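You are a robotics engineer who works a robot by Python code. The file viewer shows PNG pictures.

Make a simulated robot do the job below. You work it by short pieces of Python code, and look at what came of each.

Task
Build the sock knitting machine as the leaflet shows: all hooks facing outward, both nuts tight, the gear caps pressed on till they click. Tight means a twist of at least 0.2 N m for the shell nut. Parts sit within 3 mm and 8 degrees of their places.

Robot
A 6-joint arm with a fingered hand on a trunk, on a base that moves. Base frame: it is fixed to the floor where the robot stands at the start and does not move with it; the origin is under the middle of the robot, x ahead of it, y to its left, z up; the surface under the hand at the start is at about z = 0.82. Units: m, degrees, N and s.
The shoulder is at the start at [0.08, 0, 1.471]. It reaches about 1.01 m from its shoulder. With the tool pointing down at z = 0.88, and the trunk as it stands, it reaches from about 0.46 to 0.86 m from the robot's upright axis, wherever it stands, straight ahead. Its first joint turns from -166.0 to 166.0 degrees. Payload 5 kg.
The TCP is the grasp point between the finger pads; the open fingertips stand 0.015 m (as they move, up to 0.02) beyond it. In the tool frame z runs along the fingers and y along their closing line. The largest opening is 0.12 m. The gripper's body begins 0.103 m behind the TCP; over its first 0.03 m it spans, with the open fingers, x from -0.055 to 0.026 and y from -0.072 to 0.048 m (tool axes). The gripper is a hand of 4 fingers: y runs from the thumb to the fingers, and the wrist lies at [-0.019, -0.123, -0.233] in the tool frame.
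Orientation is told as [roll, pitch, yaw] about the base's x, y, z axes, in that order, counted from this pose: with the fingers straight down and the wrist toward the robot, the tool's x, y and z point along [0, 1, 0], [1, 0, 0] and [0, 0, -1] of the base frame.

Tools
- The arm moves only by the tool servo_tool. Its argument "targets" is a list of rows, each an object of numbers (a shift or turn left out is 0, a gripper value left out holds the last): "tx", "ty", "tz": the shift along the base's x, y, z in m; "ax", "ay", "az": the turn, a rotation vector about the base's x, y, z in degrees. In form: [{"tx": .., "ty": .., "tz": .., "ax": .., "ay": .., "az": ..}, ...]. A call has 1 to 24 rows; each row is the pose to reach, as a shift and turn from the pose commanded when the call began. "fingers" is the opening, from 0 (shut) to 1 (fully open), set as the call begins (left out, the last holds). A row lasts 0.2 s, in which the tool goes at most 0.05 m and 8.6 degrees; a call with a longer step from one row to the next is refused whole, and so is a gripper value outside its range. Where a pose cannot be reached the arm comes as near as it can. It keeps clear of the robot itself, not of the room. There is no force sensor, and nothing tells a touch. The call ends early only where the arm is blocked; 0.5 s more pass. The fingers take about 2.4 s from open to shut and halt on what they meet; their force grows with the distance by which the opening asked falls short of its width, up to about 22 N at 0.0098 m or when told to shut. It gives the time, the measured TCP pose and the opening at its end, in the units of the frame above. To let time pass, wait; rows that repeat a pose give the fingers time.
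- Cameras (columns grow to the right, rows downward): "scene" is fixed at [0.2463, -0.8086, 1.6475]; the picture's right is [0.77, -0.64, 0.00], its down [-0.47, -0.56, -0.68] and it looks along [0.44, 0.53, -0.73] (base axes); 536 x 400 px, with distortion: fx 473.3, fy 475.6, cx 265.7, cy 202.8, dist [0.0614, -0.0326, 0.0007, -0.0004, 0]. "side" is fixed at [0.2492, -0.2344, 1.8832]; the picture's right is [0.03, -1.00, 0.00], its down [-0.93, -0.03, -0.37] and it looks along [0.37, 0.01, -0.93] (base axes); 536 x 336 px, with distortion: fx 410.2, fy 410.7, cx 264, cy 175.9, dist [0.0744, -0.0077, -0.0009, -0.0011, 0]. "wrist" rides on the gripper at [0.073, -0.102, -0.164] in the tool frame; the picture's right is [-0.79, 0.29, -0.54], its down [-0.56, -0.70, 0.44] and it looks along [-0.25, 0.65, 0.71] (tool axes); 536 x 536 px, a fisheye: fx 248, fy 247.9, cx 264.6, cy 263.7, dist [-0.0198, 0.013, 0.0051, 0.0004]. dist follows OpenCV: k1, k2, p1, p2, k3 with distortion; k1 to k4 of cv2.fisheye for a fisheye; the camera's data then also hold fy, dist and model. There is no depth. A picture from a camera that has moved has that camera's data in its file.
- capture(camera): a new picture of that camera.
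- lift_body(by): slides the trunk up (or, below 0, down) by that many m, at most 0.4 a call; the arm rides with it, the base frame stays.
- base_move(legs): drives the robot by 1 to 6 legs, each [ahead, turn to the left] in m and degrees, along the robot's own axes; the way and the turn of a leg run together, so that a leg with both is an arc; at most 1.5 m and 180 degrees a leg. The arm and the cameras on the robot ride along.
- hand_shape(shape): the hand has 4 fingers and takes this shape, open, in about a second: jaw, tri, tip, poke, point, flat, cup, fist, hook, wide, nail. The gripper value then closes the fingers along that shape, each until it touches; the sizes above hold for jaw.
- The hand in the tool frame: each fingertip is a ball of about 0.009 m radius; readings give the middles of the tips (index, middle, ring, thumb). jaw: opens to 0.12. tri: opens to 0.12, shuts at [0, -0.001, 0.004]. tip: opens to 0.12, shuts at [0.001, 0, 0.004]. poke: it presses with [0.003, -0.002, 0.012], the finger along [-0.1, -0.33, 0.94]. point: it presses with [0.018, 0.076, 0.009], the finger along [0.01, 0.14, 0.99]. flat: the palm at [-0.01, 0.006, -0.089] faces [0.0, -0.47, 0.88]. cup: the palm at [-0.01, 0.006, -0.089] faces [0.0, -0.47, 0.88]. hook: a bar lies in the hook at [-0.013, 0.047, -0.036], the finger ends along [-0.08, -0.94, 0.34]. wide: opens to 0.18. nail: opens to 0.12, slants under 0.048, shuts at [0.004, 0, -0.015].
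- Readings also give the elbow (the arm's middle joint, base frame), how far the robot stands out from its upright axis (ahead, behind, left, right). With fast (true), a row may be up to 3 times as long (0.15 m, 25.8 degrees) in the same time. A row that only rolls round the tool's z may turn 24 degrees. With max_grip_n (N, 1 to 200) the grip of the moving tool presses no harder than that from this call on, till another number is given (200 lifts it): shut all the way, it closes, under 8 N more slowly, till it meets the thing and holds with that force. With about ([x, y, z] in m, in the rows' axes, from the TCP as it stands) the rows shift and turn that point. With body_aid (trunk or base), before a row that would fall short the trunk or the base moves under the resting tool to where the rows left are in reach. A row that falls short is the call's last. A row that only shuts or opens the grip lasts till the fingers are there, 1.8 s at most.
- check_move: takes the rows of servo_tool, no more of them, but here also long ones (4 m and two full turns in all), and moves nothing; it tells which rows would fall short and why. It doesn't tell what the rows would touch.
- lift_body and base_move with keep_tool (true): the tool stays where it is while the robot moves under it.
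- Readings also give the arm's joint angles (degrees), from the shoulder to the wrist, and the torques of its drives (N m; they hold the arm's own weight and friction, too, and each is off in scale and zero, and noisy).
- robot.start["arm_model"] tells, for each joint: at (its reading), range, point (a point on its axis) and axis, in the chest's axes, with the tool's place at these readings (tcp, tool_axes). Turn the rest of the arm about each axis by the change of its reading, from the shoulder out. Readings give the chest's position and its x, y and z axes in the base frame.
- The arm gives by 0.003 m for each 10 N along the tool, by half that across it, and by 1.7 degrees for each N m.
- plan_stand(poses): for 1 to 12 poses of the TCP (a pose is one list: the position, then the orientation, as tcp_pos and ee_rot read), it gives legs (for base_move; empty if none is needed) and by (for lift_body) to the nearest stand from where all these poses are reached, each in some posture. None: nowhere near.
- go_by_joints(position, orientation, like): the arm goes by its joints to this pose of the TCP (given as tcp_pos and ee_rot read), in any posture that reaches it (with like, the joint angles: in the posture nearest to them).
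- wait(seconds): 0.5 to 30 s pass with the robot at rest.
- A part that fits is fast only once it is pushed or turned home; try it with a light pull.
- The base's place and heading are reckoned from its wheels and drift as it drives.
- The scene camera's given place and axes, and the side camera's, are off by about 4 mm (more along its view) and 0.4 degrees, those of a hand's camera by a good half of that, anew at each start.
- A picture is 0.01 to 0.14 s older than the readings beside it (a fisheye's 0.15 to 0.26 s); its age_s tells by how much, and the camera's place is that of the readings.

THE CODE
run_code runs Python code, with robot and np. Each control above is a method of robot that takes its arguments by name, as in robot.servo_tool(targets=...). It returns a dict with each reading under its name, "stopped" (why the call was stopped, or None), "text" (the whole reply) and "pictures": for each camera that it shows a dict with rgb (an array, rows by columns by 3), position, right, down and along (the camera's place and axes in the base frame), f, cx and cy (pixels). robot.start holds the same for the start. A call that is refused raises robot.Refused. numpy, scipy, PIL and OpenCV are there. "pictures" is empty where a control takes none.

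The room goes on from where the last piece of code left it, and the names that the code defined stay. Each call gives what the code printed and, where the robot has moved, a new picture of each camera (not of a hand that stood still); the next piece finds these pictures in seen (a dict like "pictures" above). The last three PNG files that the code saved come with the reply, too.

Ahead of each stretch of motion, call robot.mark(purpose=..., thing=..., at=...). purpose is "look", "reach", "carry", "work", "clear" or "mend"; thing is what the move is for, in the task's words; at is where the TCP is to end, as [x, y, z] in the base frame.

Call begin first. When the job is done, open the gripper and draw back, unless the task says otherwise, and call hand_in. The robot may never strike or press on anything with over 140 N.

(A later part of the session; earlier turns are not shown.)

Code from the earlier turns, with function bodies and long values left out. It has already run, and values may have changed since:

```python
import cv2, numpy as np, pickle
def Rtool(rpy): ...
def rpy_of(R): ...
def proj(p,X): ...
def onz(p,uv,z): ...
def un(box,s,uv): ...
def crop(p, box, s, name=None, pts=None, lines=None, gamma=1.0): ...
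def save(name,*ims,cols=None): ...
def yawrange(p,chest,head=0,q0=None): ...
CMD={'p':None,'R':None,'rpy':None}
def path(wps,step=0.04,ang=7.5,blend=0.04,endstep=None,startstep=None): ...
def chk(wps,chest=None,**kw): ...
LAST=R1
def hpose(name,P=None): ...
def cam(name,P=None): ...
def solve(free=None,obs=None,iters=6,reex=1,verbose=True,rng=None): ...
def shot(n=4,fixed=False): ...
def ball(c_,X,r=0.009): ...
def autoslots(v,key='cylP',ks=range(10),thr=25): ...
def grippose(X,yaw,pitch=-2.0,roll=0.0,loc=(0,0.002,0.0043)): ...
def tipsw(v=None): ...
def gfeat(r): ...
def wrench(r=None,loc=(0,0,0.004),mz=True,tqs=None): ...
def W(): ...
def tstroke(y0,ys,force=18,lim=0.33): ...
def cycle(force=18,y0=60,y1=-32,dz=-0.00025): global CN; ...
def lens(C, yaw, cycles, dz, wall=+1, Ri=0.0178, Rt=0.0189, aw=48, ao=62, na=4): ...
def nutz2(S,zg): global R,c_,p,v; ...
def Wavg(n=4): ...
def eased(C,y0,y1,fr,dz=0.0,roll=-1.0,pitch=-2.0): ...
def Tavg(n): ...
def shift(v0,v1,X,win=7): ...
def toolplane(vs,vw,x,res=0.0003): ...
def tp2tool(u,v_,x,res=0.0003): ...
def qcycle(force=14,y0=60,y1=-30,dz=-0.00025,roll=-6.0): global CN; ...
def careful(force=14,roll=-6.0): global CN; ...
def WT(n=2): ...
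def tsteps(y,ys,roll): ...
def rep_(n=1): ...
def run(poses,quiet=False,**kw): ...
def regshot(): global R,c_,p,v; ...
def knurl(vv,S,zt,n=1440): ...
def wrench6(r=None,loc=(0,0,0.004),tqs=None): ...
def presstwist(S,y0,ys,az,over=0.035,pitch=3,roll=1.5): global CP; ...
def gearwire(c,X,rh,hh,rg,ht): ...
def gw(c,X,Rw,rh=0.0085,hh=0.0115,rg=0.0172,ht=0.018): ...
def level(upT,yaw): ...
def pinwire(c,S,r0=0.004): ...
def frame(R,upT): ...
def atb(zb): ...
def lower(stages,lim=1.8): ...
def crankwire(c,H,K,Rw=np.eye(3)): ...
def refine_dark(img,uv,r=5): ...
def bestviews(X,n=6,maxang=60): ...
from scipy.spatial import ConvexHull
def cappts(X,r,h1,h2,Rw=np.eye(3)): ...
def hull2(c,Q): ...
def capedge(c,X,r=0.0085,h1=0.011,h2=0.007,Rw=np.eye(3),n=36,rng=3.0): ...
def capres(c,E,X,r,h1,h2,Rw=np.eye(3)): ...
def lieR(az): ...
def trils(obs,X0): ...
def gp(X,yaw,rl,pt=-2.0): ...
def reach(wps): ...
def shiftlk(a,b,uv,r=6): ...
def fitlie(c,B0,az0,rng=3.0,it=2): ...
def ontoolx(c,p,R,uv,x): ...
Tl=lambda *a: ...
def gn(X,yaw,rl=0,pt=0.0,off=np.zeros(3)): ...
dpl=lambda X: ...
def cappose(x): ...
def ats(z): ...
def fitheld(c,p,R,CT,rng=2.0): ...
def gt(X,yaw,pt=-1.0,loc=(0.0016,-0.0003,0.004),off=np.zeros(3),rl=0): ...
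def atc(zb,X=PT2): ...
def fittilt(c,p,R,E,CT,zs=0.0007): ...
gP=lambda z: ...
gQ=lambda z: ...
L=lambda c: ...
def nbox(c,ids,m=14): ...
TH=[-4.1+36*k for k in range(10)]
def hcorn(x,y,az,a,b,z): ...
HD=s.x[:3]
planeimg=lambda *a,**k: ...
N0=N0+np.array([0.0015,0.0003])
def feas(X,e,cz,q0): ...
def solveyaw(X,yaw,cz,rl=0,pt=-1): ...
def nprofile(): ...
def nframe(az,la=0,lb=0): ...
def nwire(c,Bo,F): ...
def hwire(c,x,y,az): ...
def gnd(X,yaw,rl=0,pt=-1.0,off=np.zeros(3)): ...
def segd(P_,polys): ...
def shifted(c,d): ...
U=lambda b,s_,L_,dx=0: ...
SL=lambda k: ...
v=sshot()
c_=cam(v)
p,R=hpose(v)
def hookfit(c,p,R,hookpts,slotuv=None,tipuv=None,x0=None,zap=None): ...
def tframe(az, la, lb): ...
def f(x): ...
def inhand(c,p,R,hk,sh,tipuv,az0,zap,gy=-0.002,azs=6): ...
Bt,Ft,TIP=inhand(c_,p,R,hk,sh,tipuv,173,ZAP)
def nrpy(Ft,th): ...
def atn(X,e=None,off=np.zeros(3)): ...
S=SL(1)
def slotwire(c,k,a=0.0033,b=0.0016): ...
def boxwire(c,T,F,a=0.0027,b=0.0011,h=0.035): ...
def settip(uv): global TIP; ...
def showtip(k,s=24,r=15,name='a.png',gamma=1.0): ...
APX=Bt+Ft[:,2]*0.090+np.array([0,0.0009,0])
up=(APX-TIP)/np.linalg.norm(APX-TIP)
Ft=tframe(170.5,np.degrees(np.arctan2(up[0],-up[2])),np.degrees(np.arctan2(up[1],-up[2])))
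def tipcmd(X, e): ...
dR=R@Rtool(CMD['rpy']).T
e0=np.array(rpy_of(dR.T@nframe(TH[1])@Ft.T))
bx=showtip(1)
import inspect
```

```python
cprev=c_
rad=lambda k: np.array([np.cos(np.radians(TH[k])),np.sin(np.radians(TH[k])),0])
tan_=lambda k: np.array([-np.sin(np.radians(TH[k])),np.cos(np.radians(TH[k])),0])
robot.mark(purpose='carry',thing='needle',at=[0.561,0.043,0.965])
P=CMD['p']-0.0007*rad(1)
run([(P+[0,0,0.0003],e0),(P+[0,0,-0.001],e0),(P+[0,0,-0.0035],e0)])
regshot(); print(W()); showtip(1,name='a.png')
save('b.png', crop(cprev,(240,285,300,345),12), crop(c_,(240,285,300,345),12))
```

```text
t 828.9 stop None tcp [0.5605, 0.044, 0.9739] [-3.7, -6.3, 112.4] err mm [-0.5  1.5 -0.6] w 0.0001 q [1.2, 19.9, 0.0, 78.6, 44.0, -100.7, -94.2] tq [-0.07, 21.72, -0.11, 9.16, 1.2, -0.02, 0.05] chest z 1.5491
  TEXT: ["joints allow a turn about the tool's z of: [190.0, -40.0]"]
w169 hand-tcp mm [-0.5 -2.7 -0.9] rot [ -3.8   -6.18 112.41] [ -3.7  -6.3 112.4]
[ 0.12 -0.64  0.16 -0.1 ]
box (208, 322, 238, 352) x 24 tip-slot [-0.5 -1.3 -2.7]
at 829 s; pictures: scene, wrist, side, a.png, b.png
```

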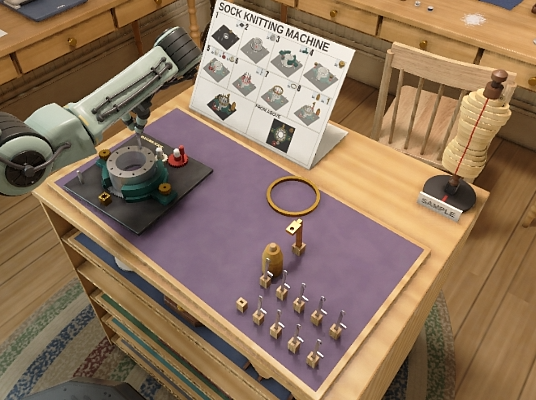

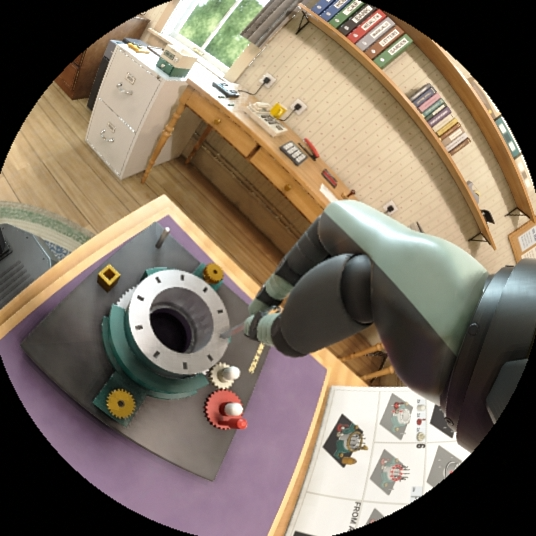

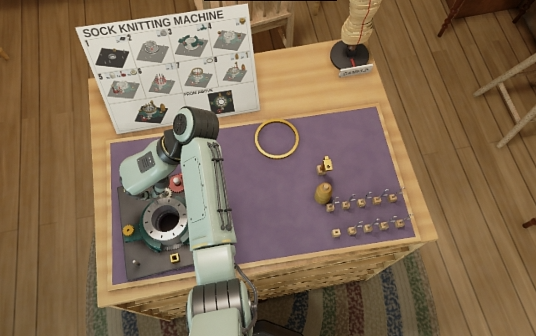

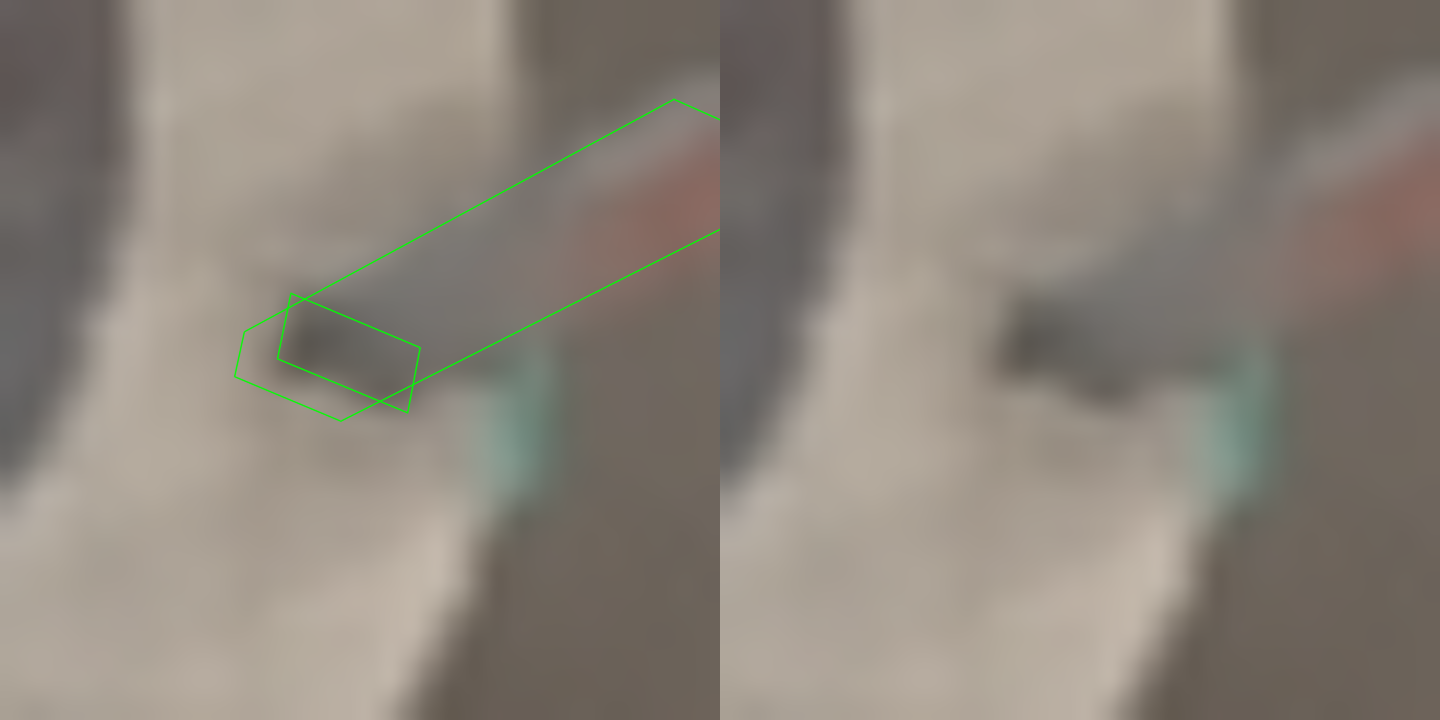

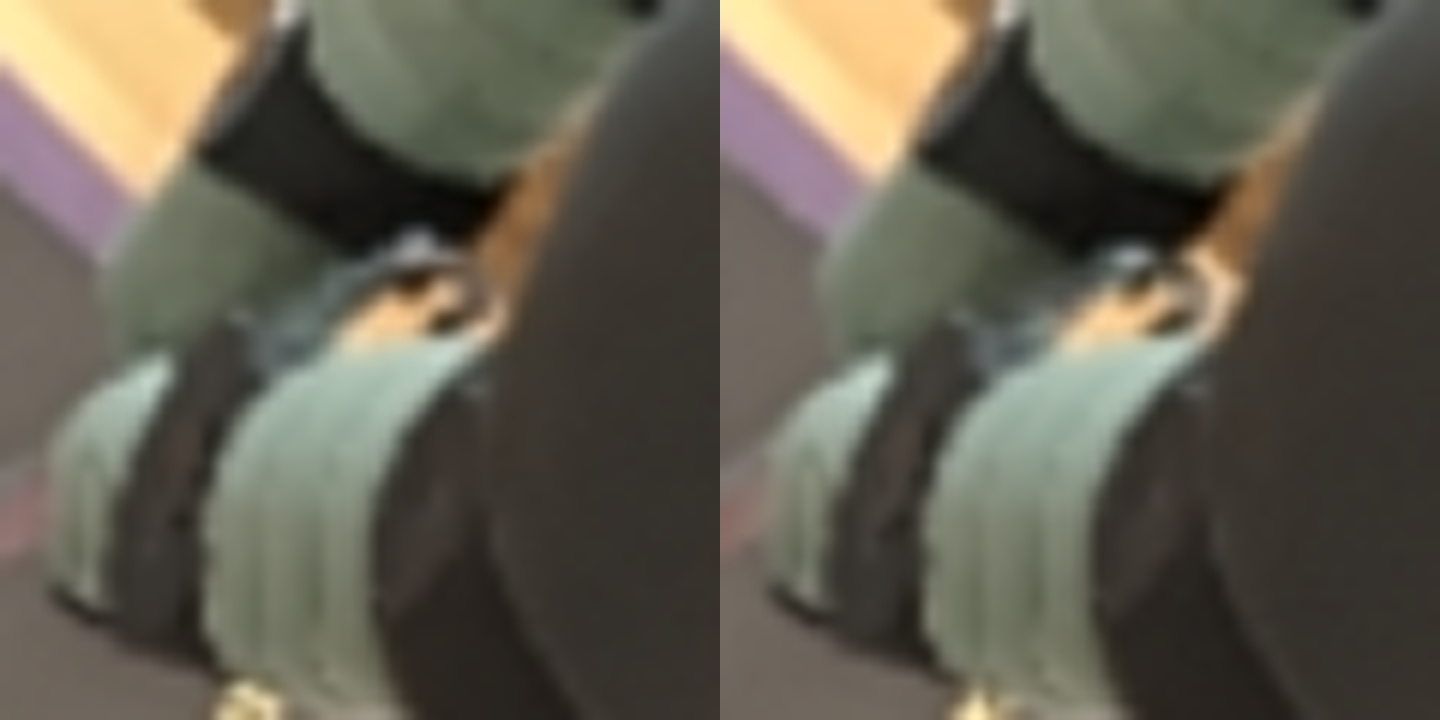

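```python
def enh(im,lo=1,hi=99):
    im=im.astype(float); a,b=np.percentile(im,[lo,hi]); return np.clip((im-a)/(b-a)*255,0,255).astype(np.uint8)
save('a.png', enh(crop(cprev,(205,295,285,355),9)), enh(crop(c_,(205,295,285,355),9)))
save('b.png', enh(crop(cprev,(256,296,286,326),24)), enh(crop(c_,(256,296,286,326),24)))
s_=robot.capture(camera='scene')['pictures']['scene']
save('c.png', enh(crop(s_,(115,110,175,170),14)))
```

```text
at 829 s; pictures: a.png, b.png, c.png
```

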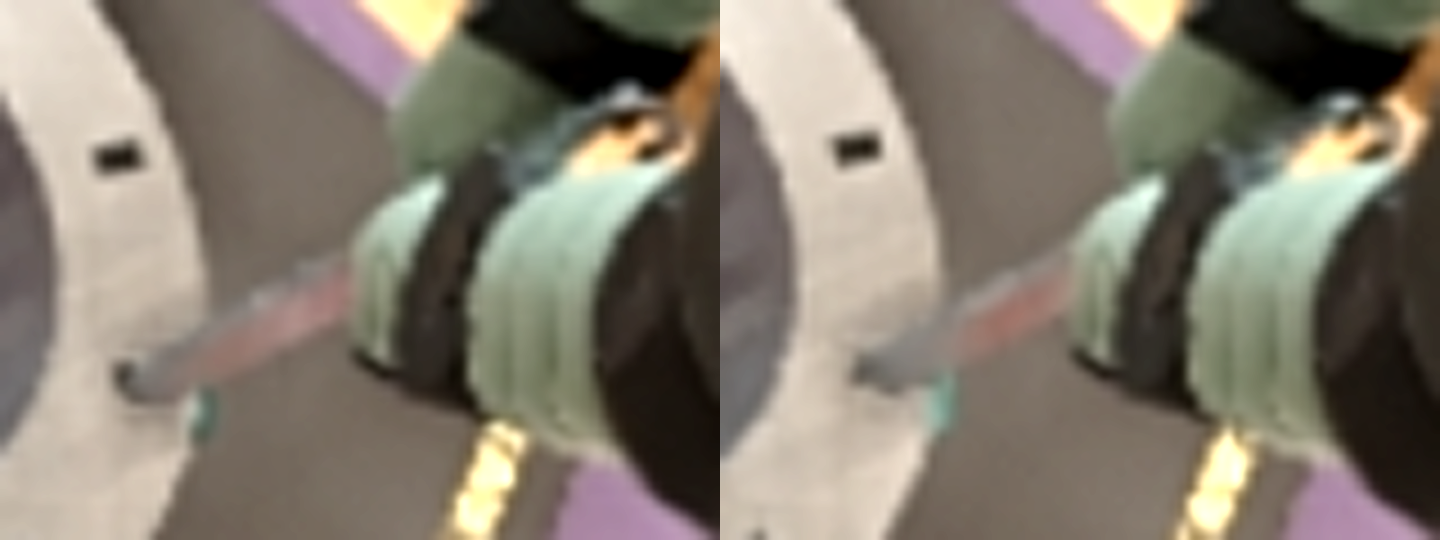

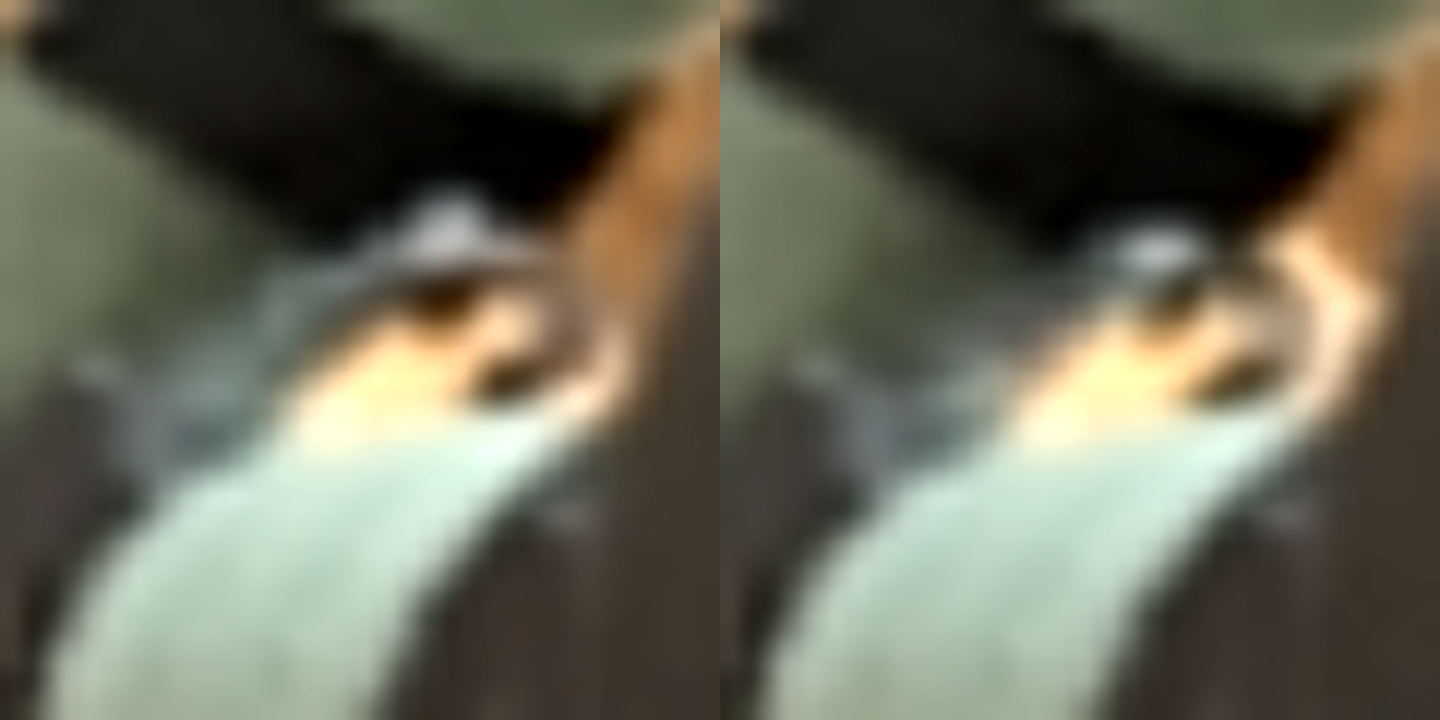

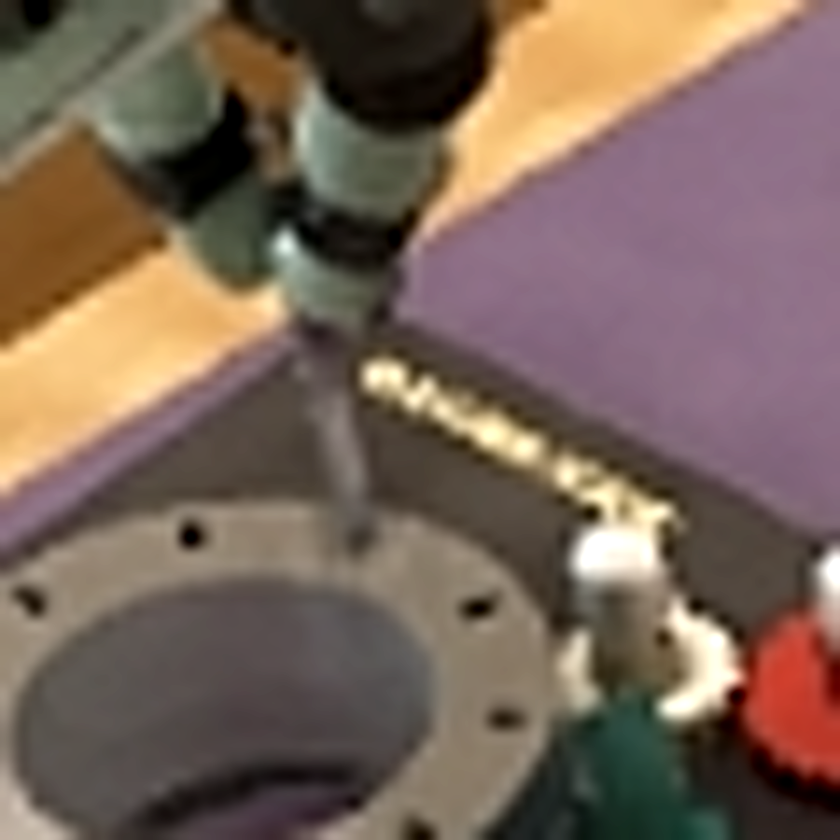

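```python
G=TIP-0.0668*(-Ft[:,2])
print('grip in tool',G,'grip-slot',(p+R@G-S)*1000)
cprev=c_
P=CMD['p'].copy()
run([(P+[0,0,-0.004],e0),(P+[0,0,-0.008],e0)])
regshot(); print(W()); print('grip-slot',(p+R@G-S)*1000)
save('a.png', enh(crop(cprev,(205,295,285,355),9)), enh(crop(c_,(205,295,285,355),9)))
save('b.png', enh(crop(cprev,(256,296,286,326),24)), enh(crop(c_,(256,296,286,326),24)))
```

```text
grip in tool [ 0.0011 -0.0008  0.0046] grip-slot [-0.4619 -1.6656 64.0576]
t 830.0 stop None tcp [0.5596, 0.0419, 0.9646] [-3.7, -6.3, 112.8] err mm [-1.4 -0.6 -1.9] w 0.0001 q [1.2, 20.1, 0.0, 77.0, 43.9, -100.0, -95.5] tq [-0.06, 21.45, -0.52, 9.63, 1.16, -0.18, 0.07] chest z 1.5491
  TEXT: ["joints allow a turn about the tool's z of: [200.0, -40.0]"]
w170 hand-tcp mm [1.  1.3 0.2] rot [ -3.87  -6.2  112.77] [ -3.7  -6.3 112.8]
[ 0.17 -0.73  0.1  -0.15]
grip-slot [-0.5329 -1.4963 56.1565]
at 831 s; pictures: scene, wrist, side, a.png, b.png
```

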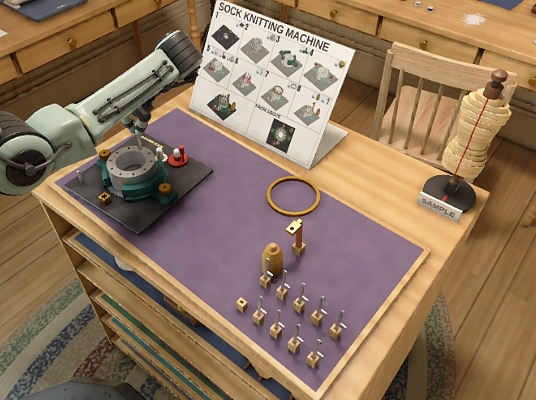

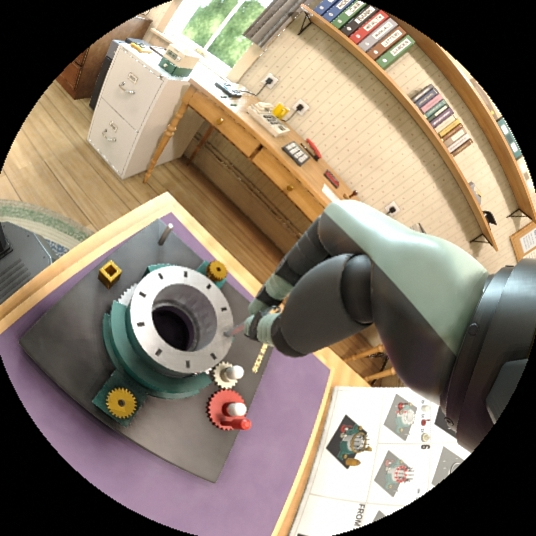

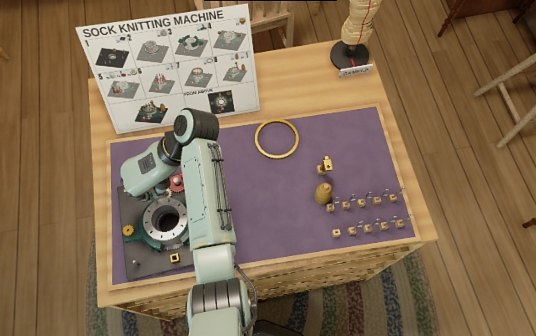

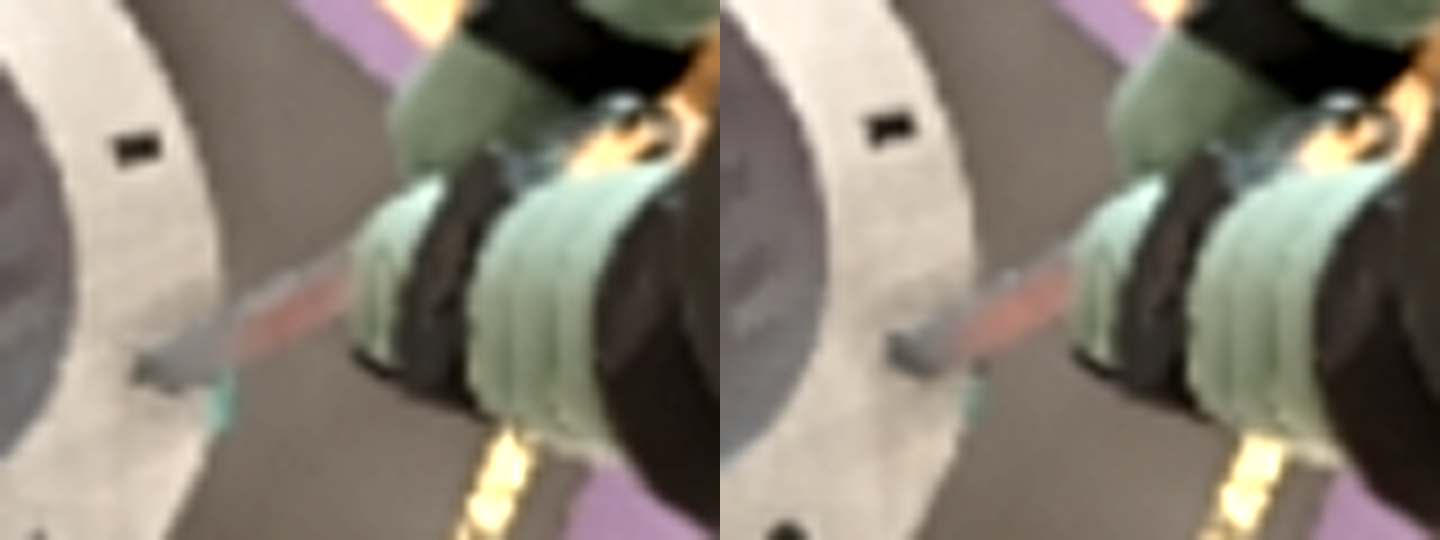

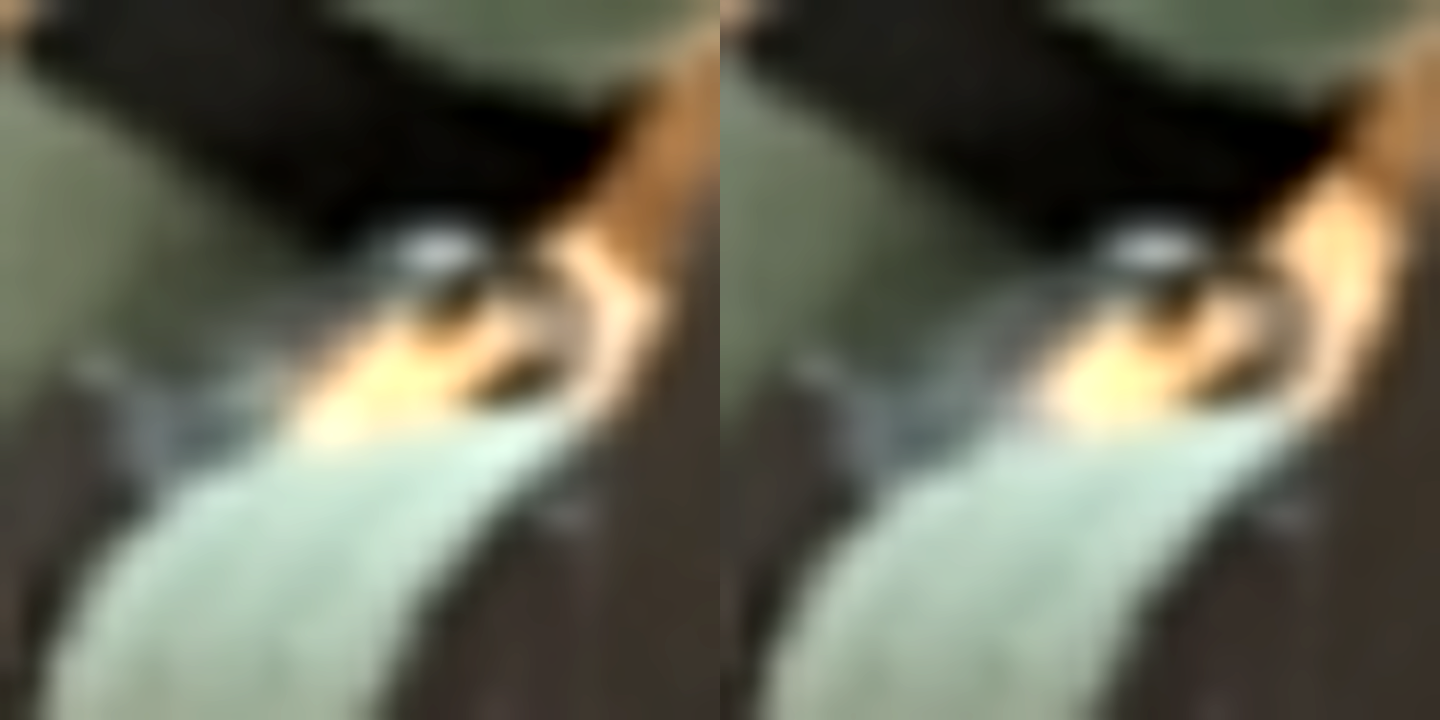

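```python
cprev=c_
robot.mark(purpose='clear',thing='needle',at=CMD['p'].round(3).tolist())
P=CMD['p'].copy()
run([(P+[0,0.0005,-0.001],e0)]*2,fingers=0.09)
regshot(); print(W())
save('a.png', enh(crop(cprev,(205,295,285,355),9)), enh(crop(c_,(205,295,285,355),9)))
s_=robot.capture(camera='scene')['pictures']['scene']
save('c.png', enh(crop(s_,(115,110,175,170),14)))
```

```text
t 831.4 stop None tcp [0.5623, 0.044, 0.9627] [-3.7, -6.3, 112.8] err mm [ 1.3  1.  -2.8] w 0.0001 q [1.2, 20.1, 0.0, 76.8, 43.8, -99.8, -95.6] tq [0.12, 21.47, -0.19, 9.33, 1.22, -0.14, 0.07] chest z 1.5491
  TEXT: ["joints allow a turn about the tool's z of: [200.0, -40.0]"]
w171 hand-tcp mm [-1.6 -1.6  0.8] rot [ -3.8   -6.08 112.85] [ -3.7  -6.3 112.8]
[ 0.02 -0.6  -0.1  -0.1 ]
at 832 s; pictures: scene, wrist, side, a.png, c.png
```

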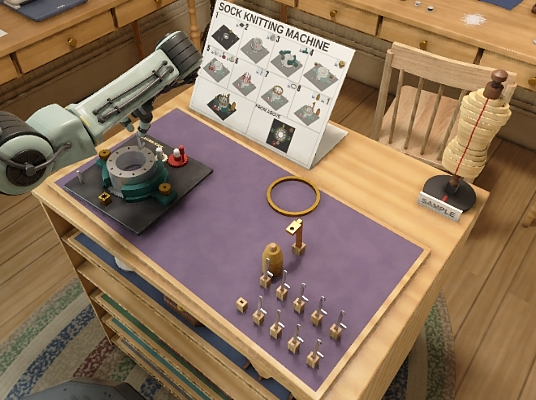

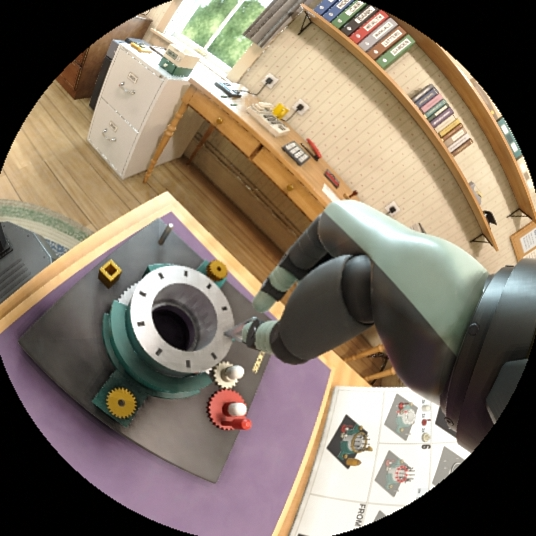

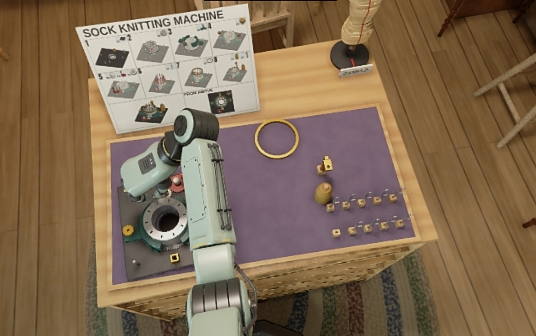

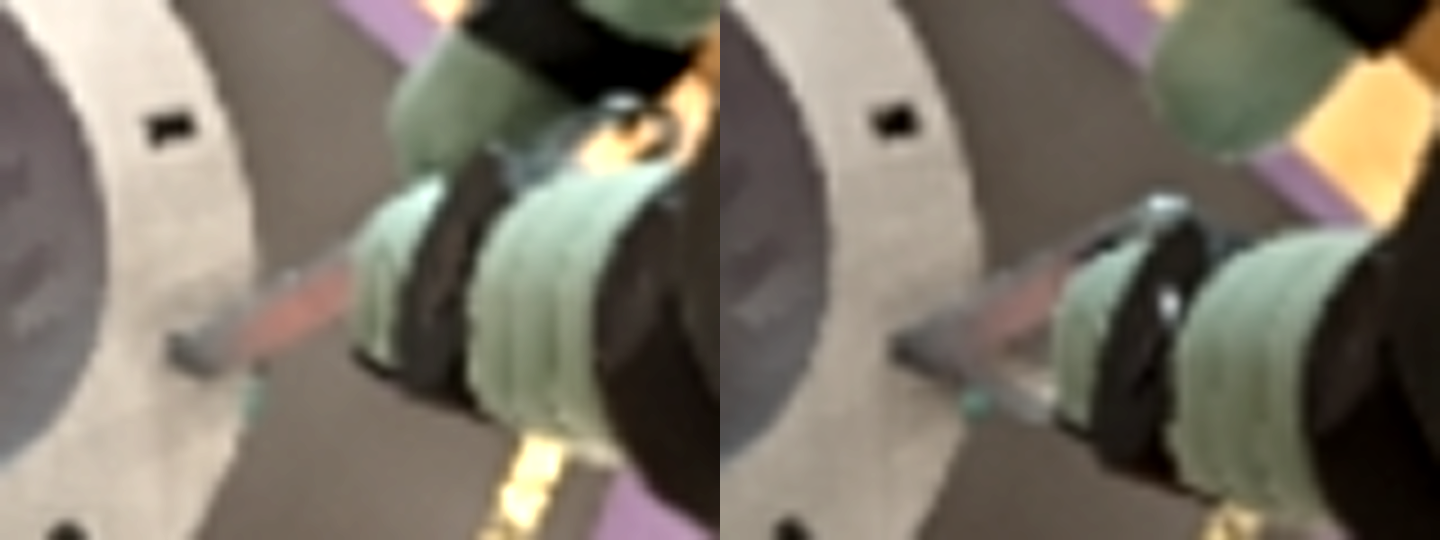

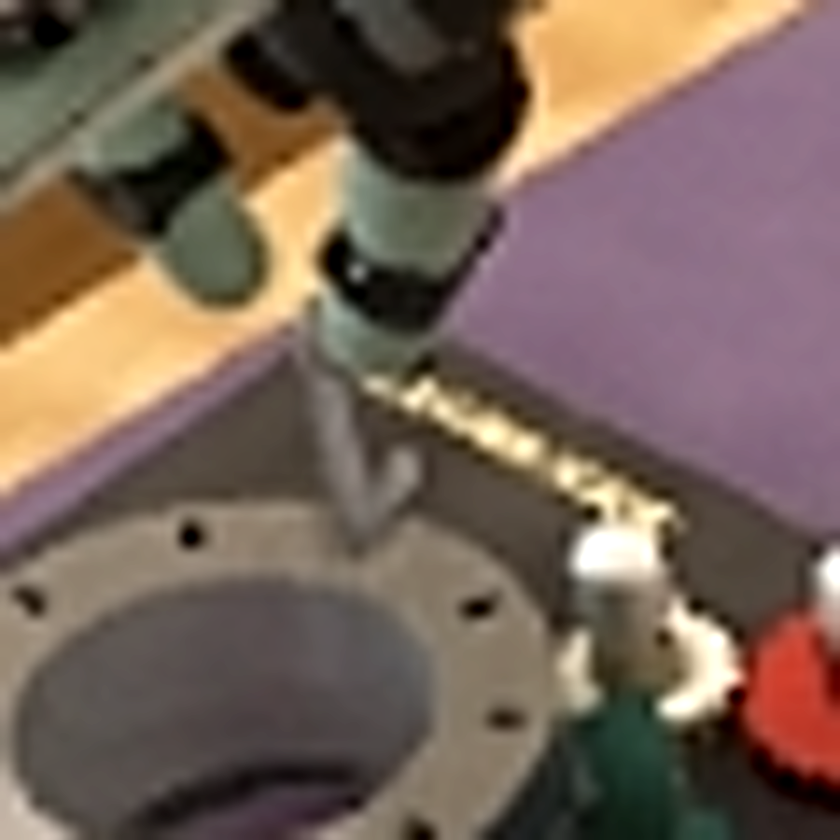

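```python
k=1
F=nframe(TH[k])
ims=[]
for zb in [0.8725,0.868,0.864]:
    Bo=np.r_[S[:2],zb]
    L=nwire(c_,Bo,F)
    ims.append(crop(c_,(215,305,265,350),9,lines=L if isinstance(L,list) else [L]))
save('a.png',*ims,cols=3)
ims=[]
for zb in [0.8725,0.868,0.864]:
    Bo=np.r_[S[:2],zb]
    L=nwire(s_,Bo,F)
    ims.append(crop(s_,(125,120,155,160),15,lines=L if isinstance(L,list) else [L]))
save('b.png',*ims,cols=3)
print(nprofile() if callable(nprofile) else nprofile)
```

```text
[array([[-0.0026,  0.08  ],
       [-0.0026,  0.    ],
       [ 0.0026,  0.    ],
       [ 0.0026,  0.04  ],
       [ 0.0146,  0.04  ],
       [ 0.0146,  0.047 ],
       [ 0.0026,  0.047 ],
       [ 0.0026,  0.073 ],
       [-0.0006,  0.08  ]]), array([[-0.0016,  0.08  ],
       [-0.0016,  0.0865],
       [-0.0015,  0.0875],
       [-0.0011,  0.0883],
       [-0.0004,  0.0891],
       [ 0.0004,  0.0896],
       [ 0.0013,  0.0899],
       [ 0.0023,  0.0899],
       [ 0.0032,  0.0896],
       [ 0.004 ,  0.0891],
       [ 0.0047,  0.0883],
       [ 0.0051,  0.0875],
       [ 0.0052,  0.0865],
       [ 0.005 ,  0.082 ]])]
at 832 s; pictures: a.png, b.png
```

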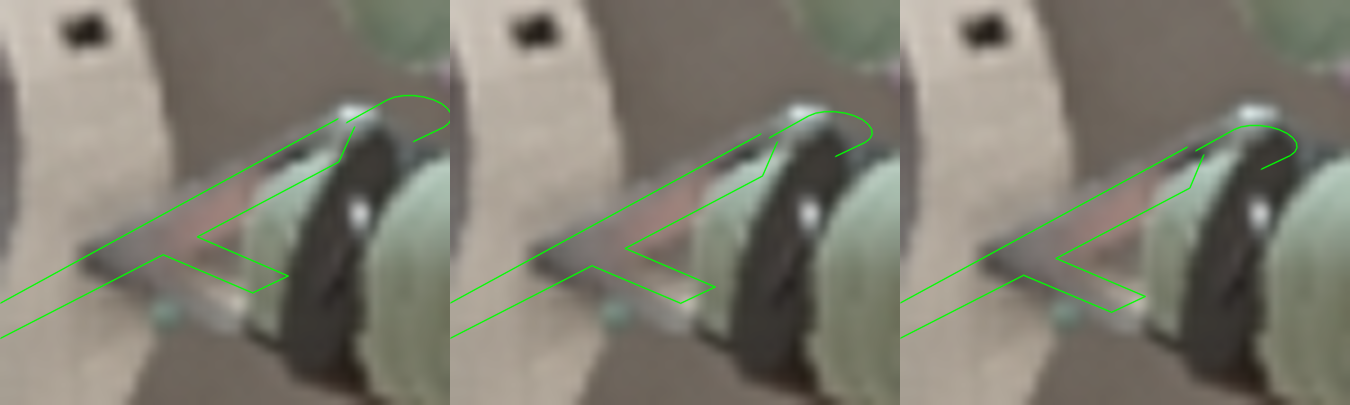

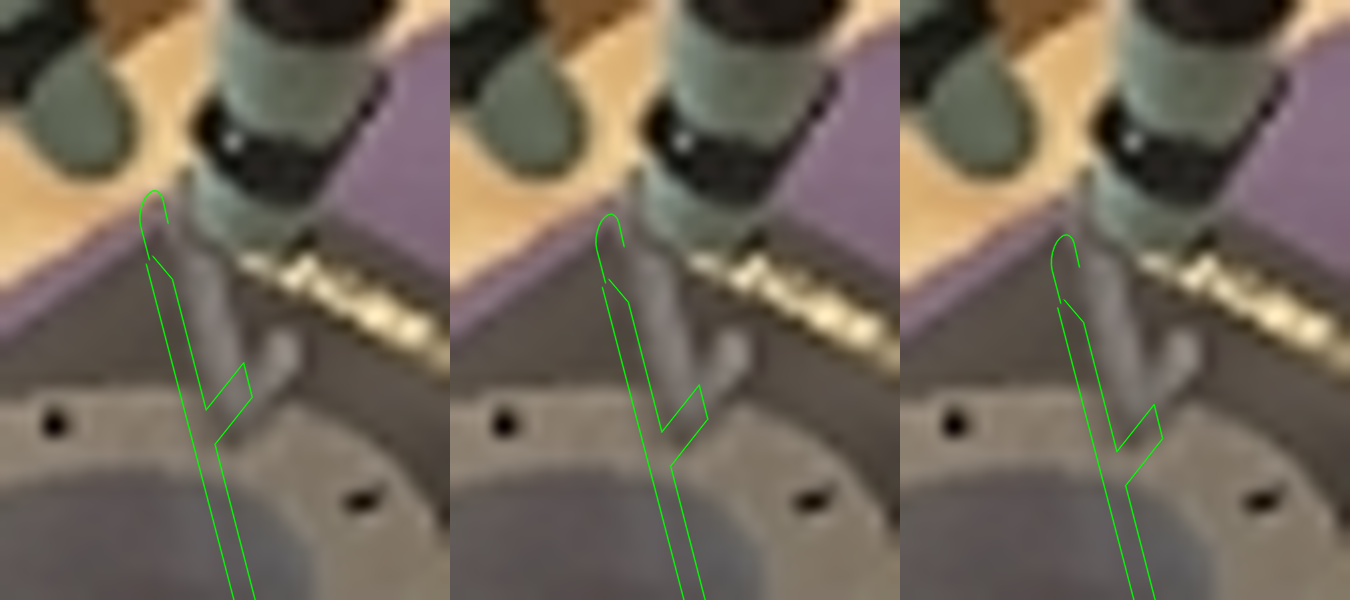

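```python
import datetime; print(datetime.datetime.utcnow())
print(np.array(N0).round(4)); print(HD)
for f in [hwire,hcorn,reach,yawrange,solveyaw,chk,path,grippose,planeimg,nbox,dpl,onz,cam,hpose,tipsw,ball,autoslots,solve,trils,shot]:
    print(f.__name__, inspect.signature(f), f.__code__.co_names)
save('a.png',*[crop(cam(n),(150,180,400,430),2) for n in ['w161','w162','w163','w164','w165','w166']],cols=2)
for n in ['w161','w162','w163','w164','w165','w166']:
    pp,RR=hpose(cam(n)); print(n,pp,rpy_of(RR))
```

```text
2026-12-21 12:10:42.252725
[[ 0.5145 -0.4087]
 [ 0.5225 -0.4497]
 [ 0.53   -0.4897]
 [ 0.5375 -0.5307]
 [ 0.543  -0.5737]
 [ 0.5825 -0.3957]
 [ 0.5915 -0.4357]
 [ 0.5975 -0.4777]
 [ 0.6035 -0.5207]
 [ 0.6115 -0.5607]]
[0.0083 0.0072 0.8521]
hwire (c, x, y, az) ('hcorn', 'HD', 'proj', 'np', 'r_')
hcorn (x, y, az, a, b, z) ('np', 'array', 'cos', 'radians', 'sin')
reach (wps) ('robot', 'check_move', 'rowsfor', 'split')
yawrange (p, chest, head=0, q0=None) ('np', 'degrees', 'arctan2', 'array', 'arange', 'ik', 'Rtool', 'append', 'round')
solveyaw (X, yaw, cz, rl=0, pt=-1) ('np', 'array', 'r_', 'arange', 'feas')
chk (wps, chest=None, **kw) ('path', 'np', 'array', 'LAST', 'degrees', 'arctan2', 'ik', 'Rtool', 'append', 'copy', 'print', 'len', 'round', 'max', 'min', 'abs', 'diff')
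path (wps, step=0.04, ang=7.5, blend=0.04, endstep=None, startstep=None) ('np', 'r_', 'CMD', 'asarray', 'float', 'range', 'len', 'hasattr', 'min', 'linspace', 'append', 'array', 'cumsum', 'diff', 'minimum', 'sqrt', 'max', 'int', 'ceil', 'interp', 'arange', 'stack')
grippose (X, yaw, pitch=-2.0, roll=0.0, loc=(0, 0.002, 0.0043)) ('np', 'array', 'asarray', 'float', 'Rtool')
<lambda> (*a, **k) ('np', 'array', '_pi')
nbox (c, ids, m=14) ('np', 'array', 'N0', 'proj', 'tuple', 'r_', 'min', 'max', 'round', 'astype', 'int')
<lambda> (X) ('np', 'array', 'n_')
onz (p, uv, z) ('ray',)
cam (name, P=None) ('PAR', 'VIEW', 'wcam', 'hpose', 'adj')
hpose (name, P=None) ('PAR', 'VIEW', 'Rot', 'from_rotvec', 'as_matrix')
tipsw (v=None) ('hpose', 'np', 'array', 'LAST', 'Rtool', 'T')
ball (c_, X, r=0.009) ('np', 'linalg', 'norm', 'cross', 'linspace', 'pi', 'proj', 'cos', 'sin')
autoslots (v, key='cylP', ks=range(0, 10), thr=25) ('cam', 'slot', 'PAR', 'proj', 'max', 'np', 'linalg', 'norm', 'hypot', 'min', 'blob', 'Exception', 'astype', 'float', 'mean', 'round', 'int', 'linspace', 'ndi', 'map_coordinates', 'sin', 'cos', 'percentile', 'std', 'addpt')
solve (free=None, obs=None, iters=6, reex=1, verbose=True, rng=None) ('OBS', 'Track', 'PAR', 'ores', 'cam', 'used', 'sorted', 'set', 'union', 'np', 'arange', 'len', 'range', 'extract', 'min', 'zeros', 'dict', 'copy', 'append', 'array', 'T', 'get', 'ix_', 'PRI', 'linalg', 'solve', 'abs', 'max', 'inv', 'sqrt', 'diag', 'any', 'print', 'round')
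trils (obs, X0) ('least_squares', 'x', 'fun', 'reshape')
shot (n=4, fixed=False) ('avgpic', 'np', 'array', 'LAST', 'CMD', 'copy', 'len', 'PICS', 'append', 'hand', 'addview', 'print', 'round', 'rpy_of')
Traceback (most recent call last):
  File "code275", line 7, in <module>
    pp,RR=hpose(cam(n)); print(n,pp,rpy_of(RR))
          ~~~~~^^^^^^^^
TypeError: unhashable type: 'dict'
at 832 s; pictures: a.png
```

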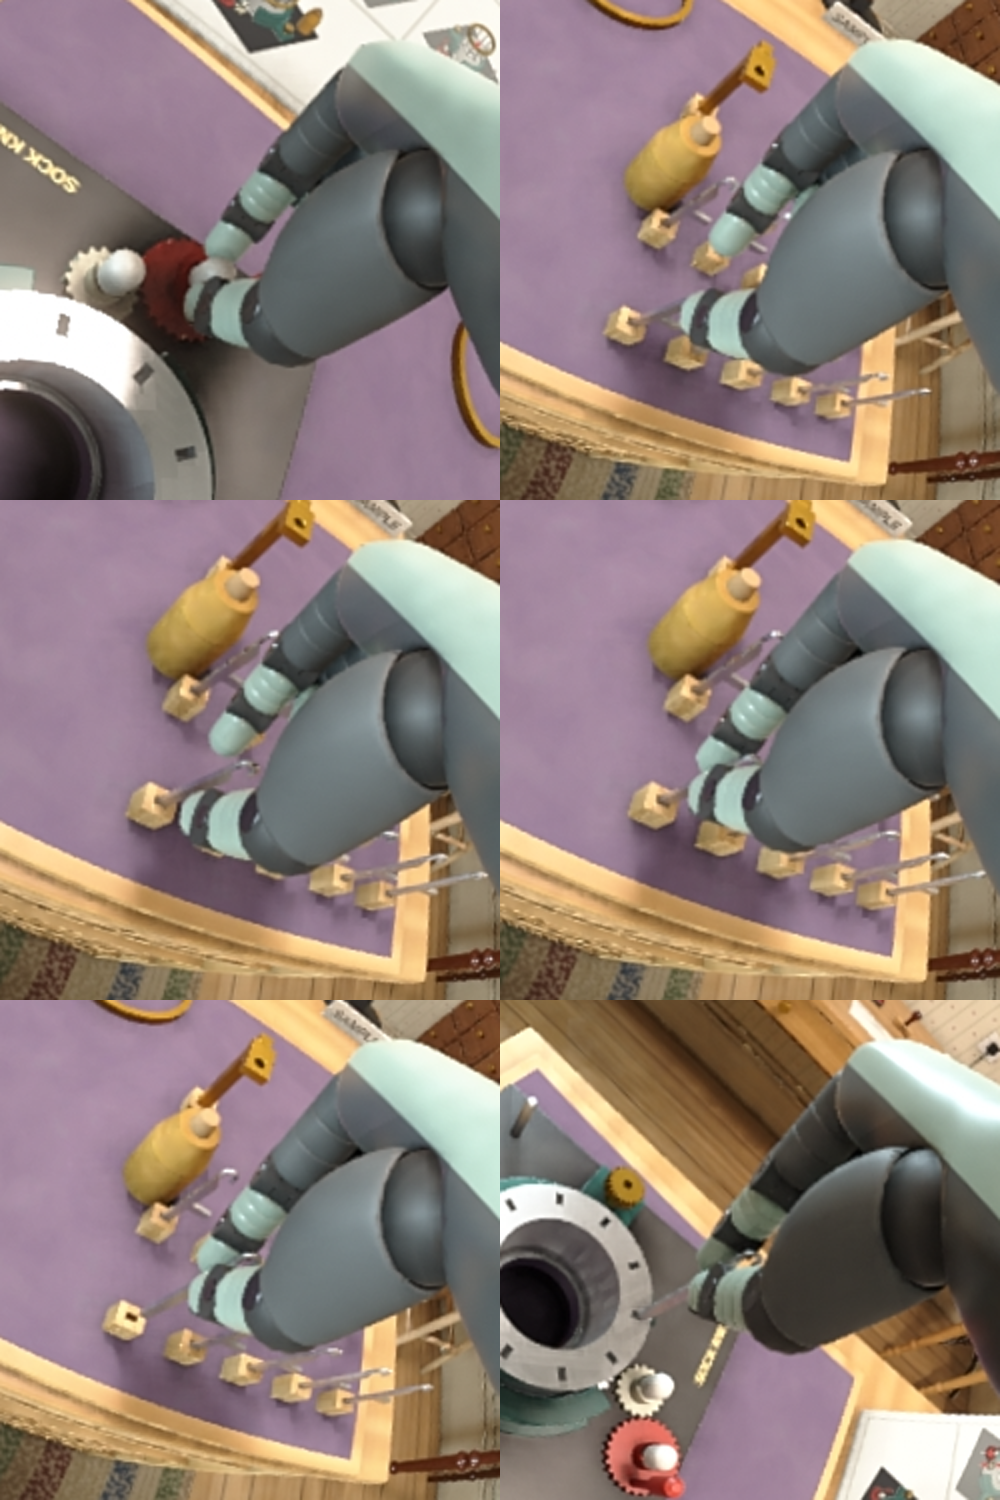

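```python
for n in ['w162','w163','w164','w165']:
    pp,RR=hpose(n); print(n,pp,rpy_of(RR))
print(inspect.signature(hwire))
def hw(c,xy,az=-79):
    L=hwire(c,xy[0],xy[1],az); return L if isinstance(L,list) else [L]
NN=np.array(N0).copy(); NN[0]=[0.5116,-0.4091]
ims=[]
for n in ['w162','w165']:
    c=cam(n); L=[]
    for i in range(6): L+=hw(c,NN[i])
    ims.append(crop(c,(195,320,375,400),8,lines=L))
save('a.png',*ims,cols=1)
```

```text
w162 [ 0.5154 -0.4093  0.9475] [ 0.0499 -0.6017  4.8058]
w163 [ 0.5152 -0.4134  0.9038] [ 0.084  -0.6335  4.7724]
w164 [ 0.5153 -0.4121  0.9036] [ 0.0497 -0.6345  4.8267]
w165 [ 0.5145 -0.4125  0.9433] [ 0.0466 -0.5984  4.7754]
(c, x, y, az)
at 832 s; pictures: a.png
```

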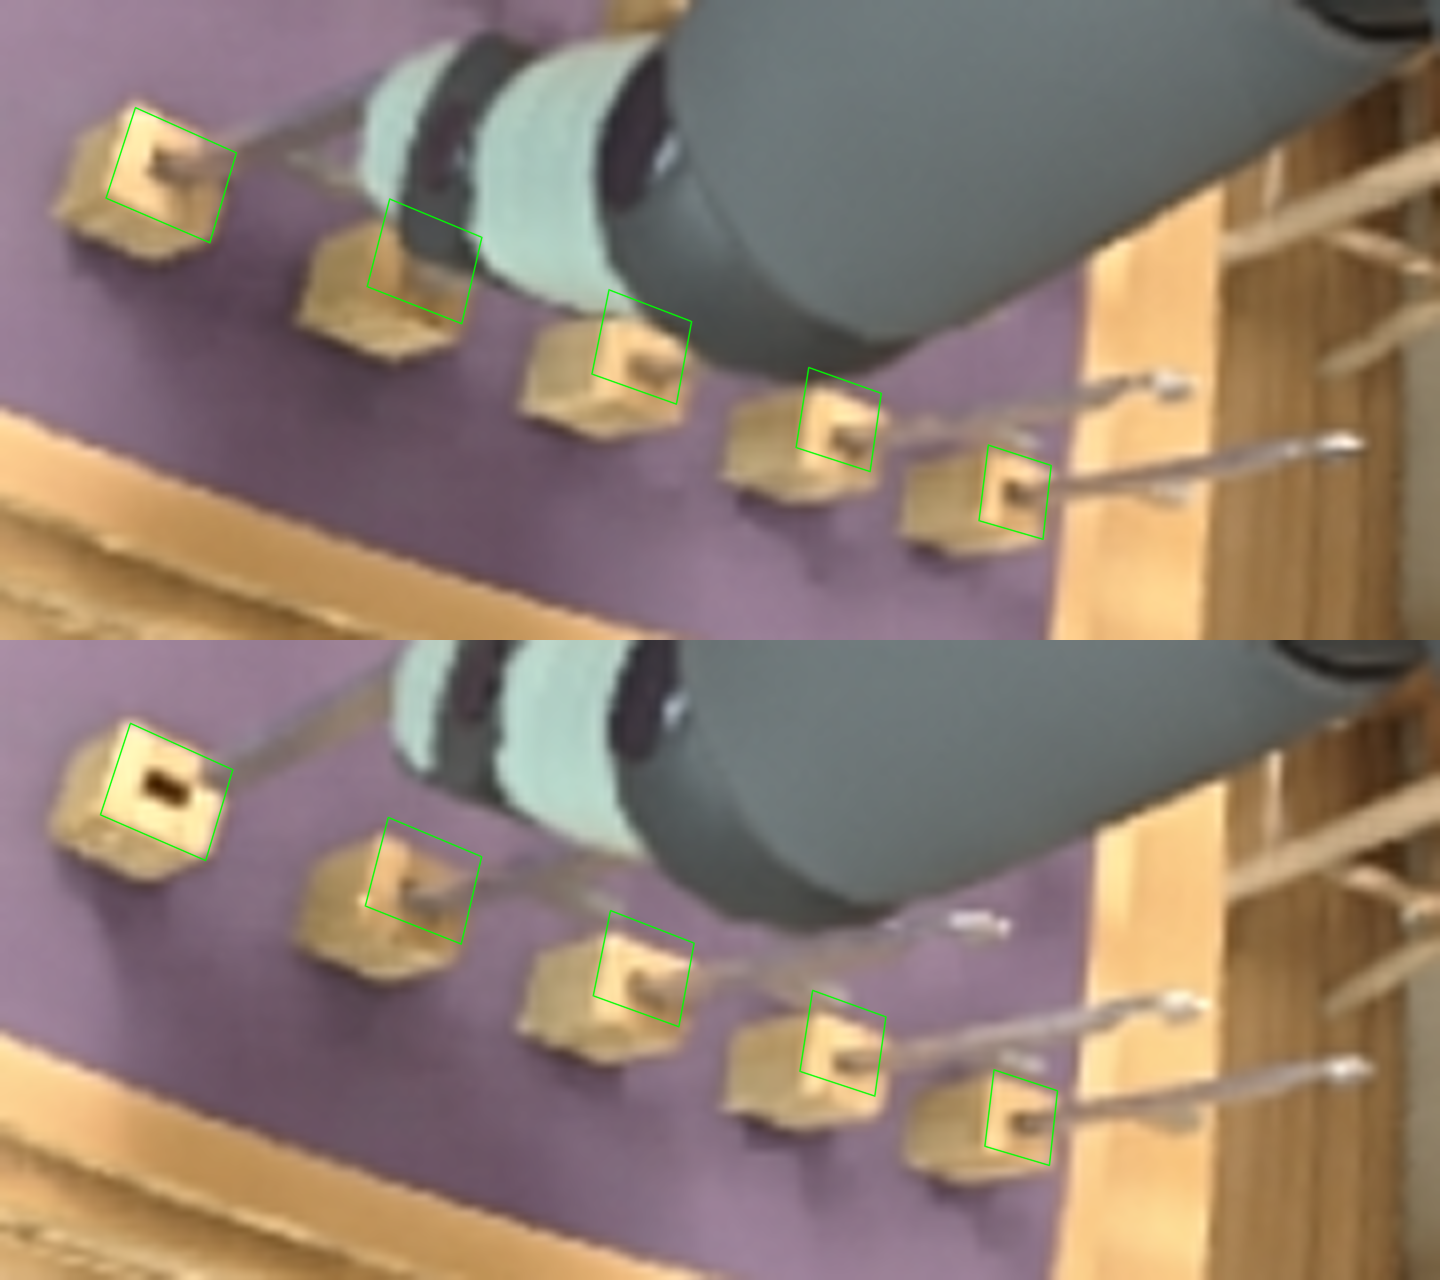

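```python
c=cam('w165'); b=(195,320,375,400)
uv=U(b,8,[(166,148),(418,253),(650,350),(850,422),(1023,483)])
H1=np.array([onz(c,u,0.8521) for u in uv]); print(H1.round(4))
uv=U(b,8,[(980,282),(1180,363),(1345,428)])
print(np.array([onz(c,u,0.922) for u in uv]).round(4))
c=cam('w163')
save('a.png',crop(c,(200,240,320,350),9))
print(np.diff(H1,axis=0))
```

```text
[[ 0.512  -0.4087  0.8521]
 [ 0.5202 -0.4497  0.8521]
 [ 0.5273 -0.4921  0.8521]
 [ 0.5351 -0.5332  0.8521]
 [ 0.5422 -0.5744  0.8521]]
[[ 0.5271 -0.4959  0.922 ]
 [ 0.5343 -0.5361  0.922 ]
 [ 0.5413 -0.5763  0.922 ]]
[[ 0.0083 -0.041   0.    ]
 [ 0.0071 -0.0424  0.    ]
 [ 0.0078 -0.0412  0.    ]
 [ 0.0071 -0.0412  0.    ]]
at 832 s; pictures: a.png
```

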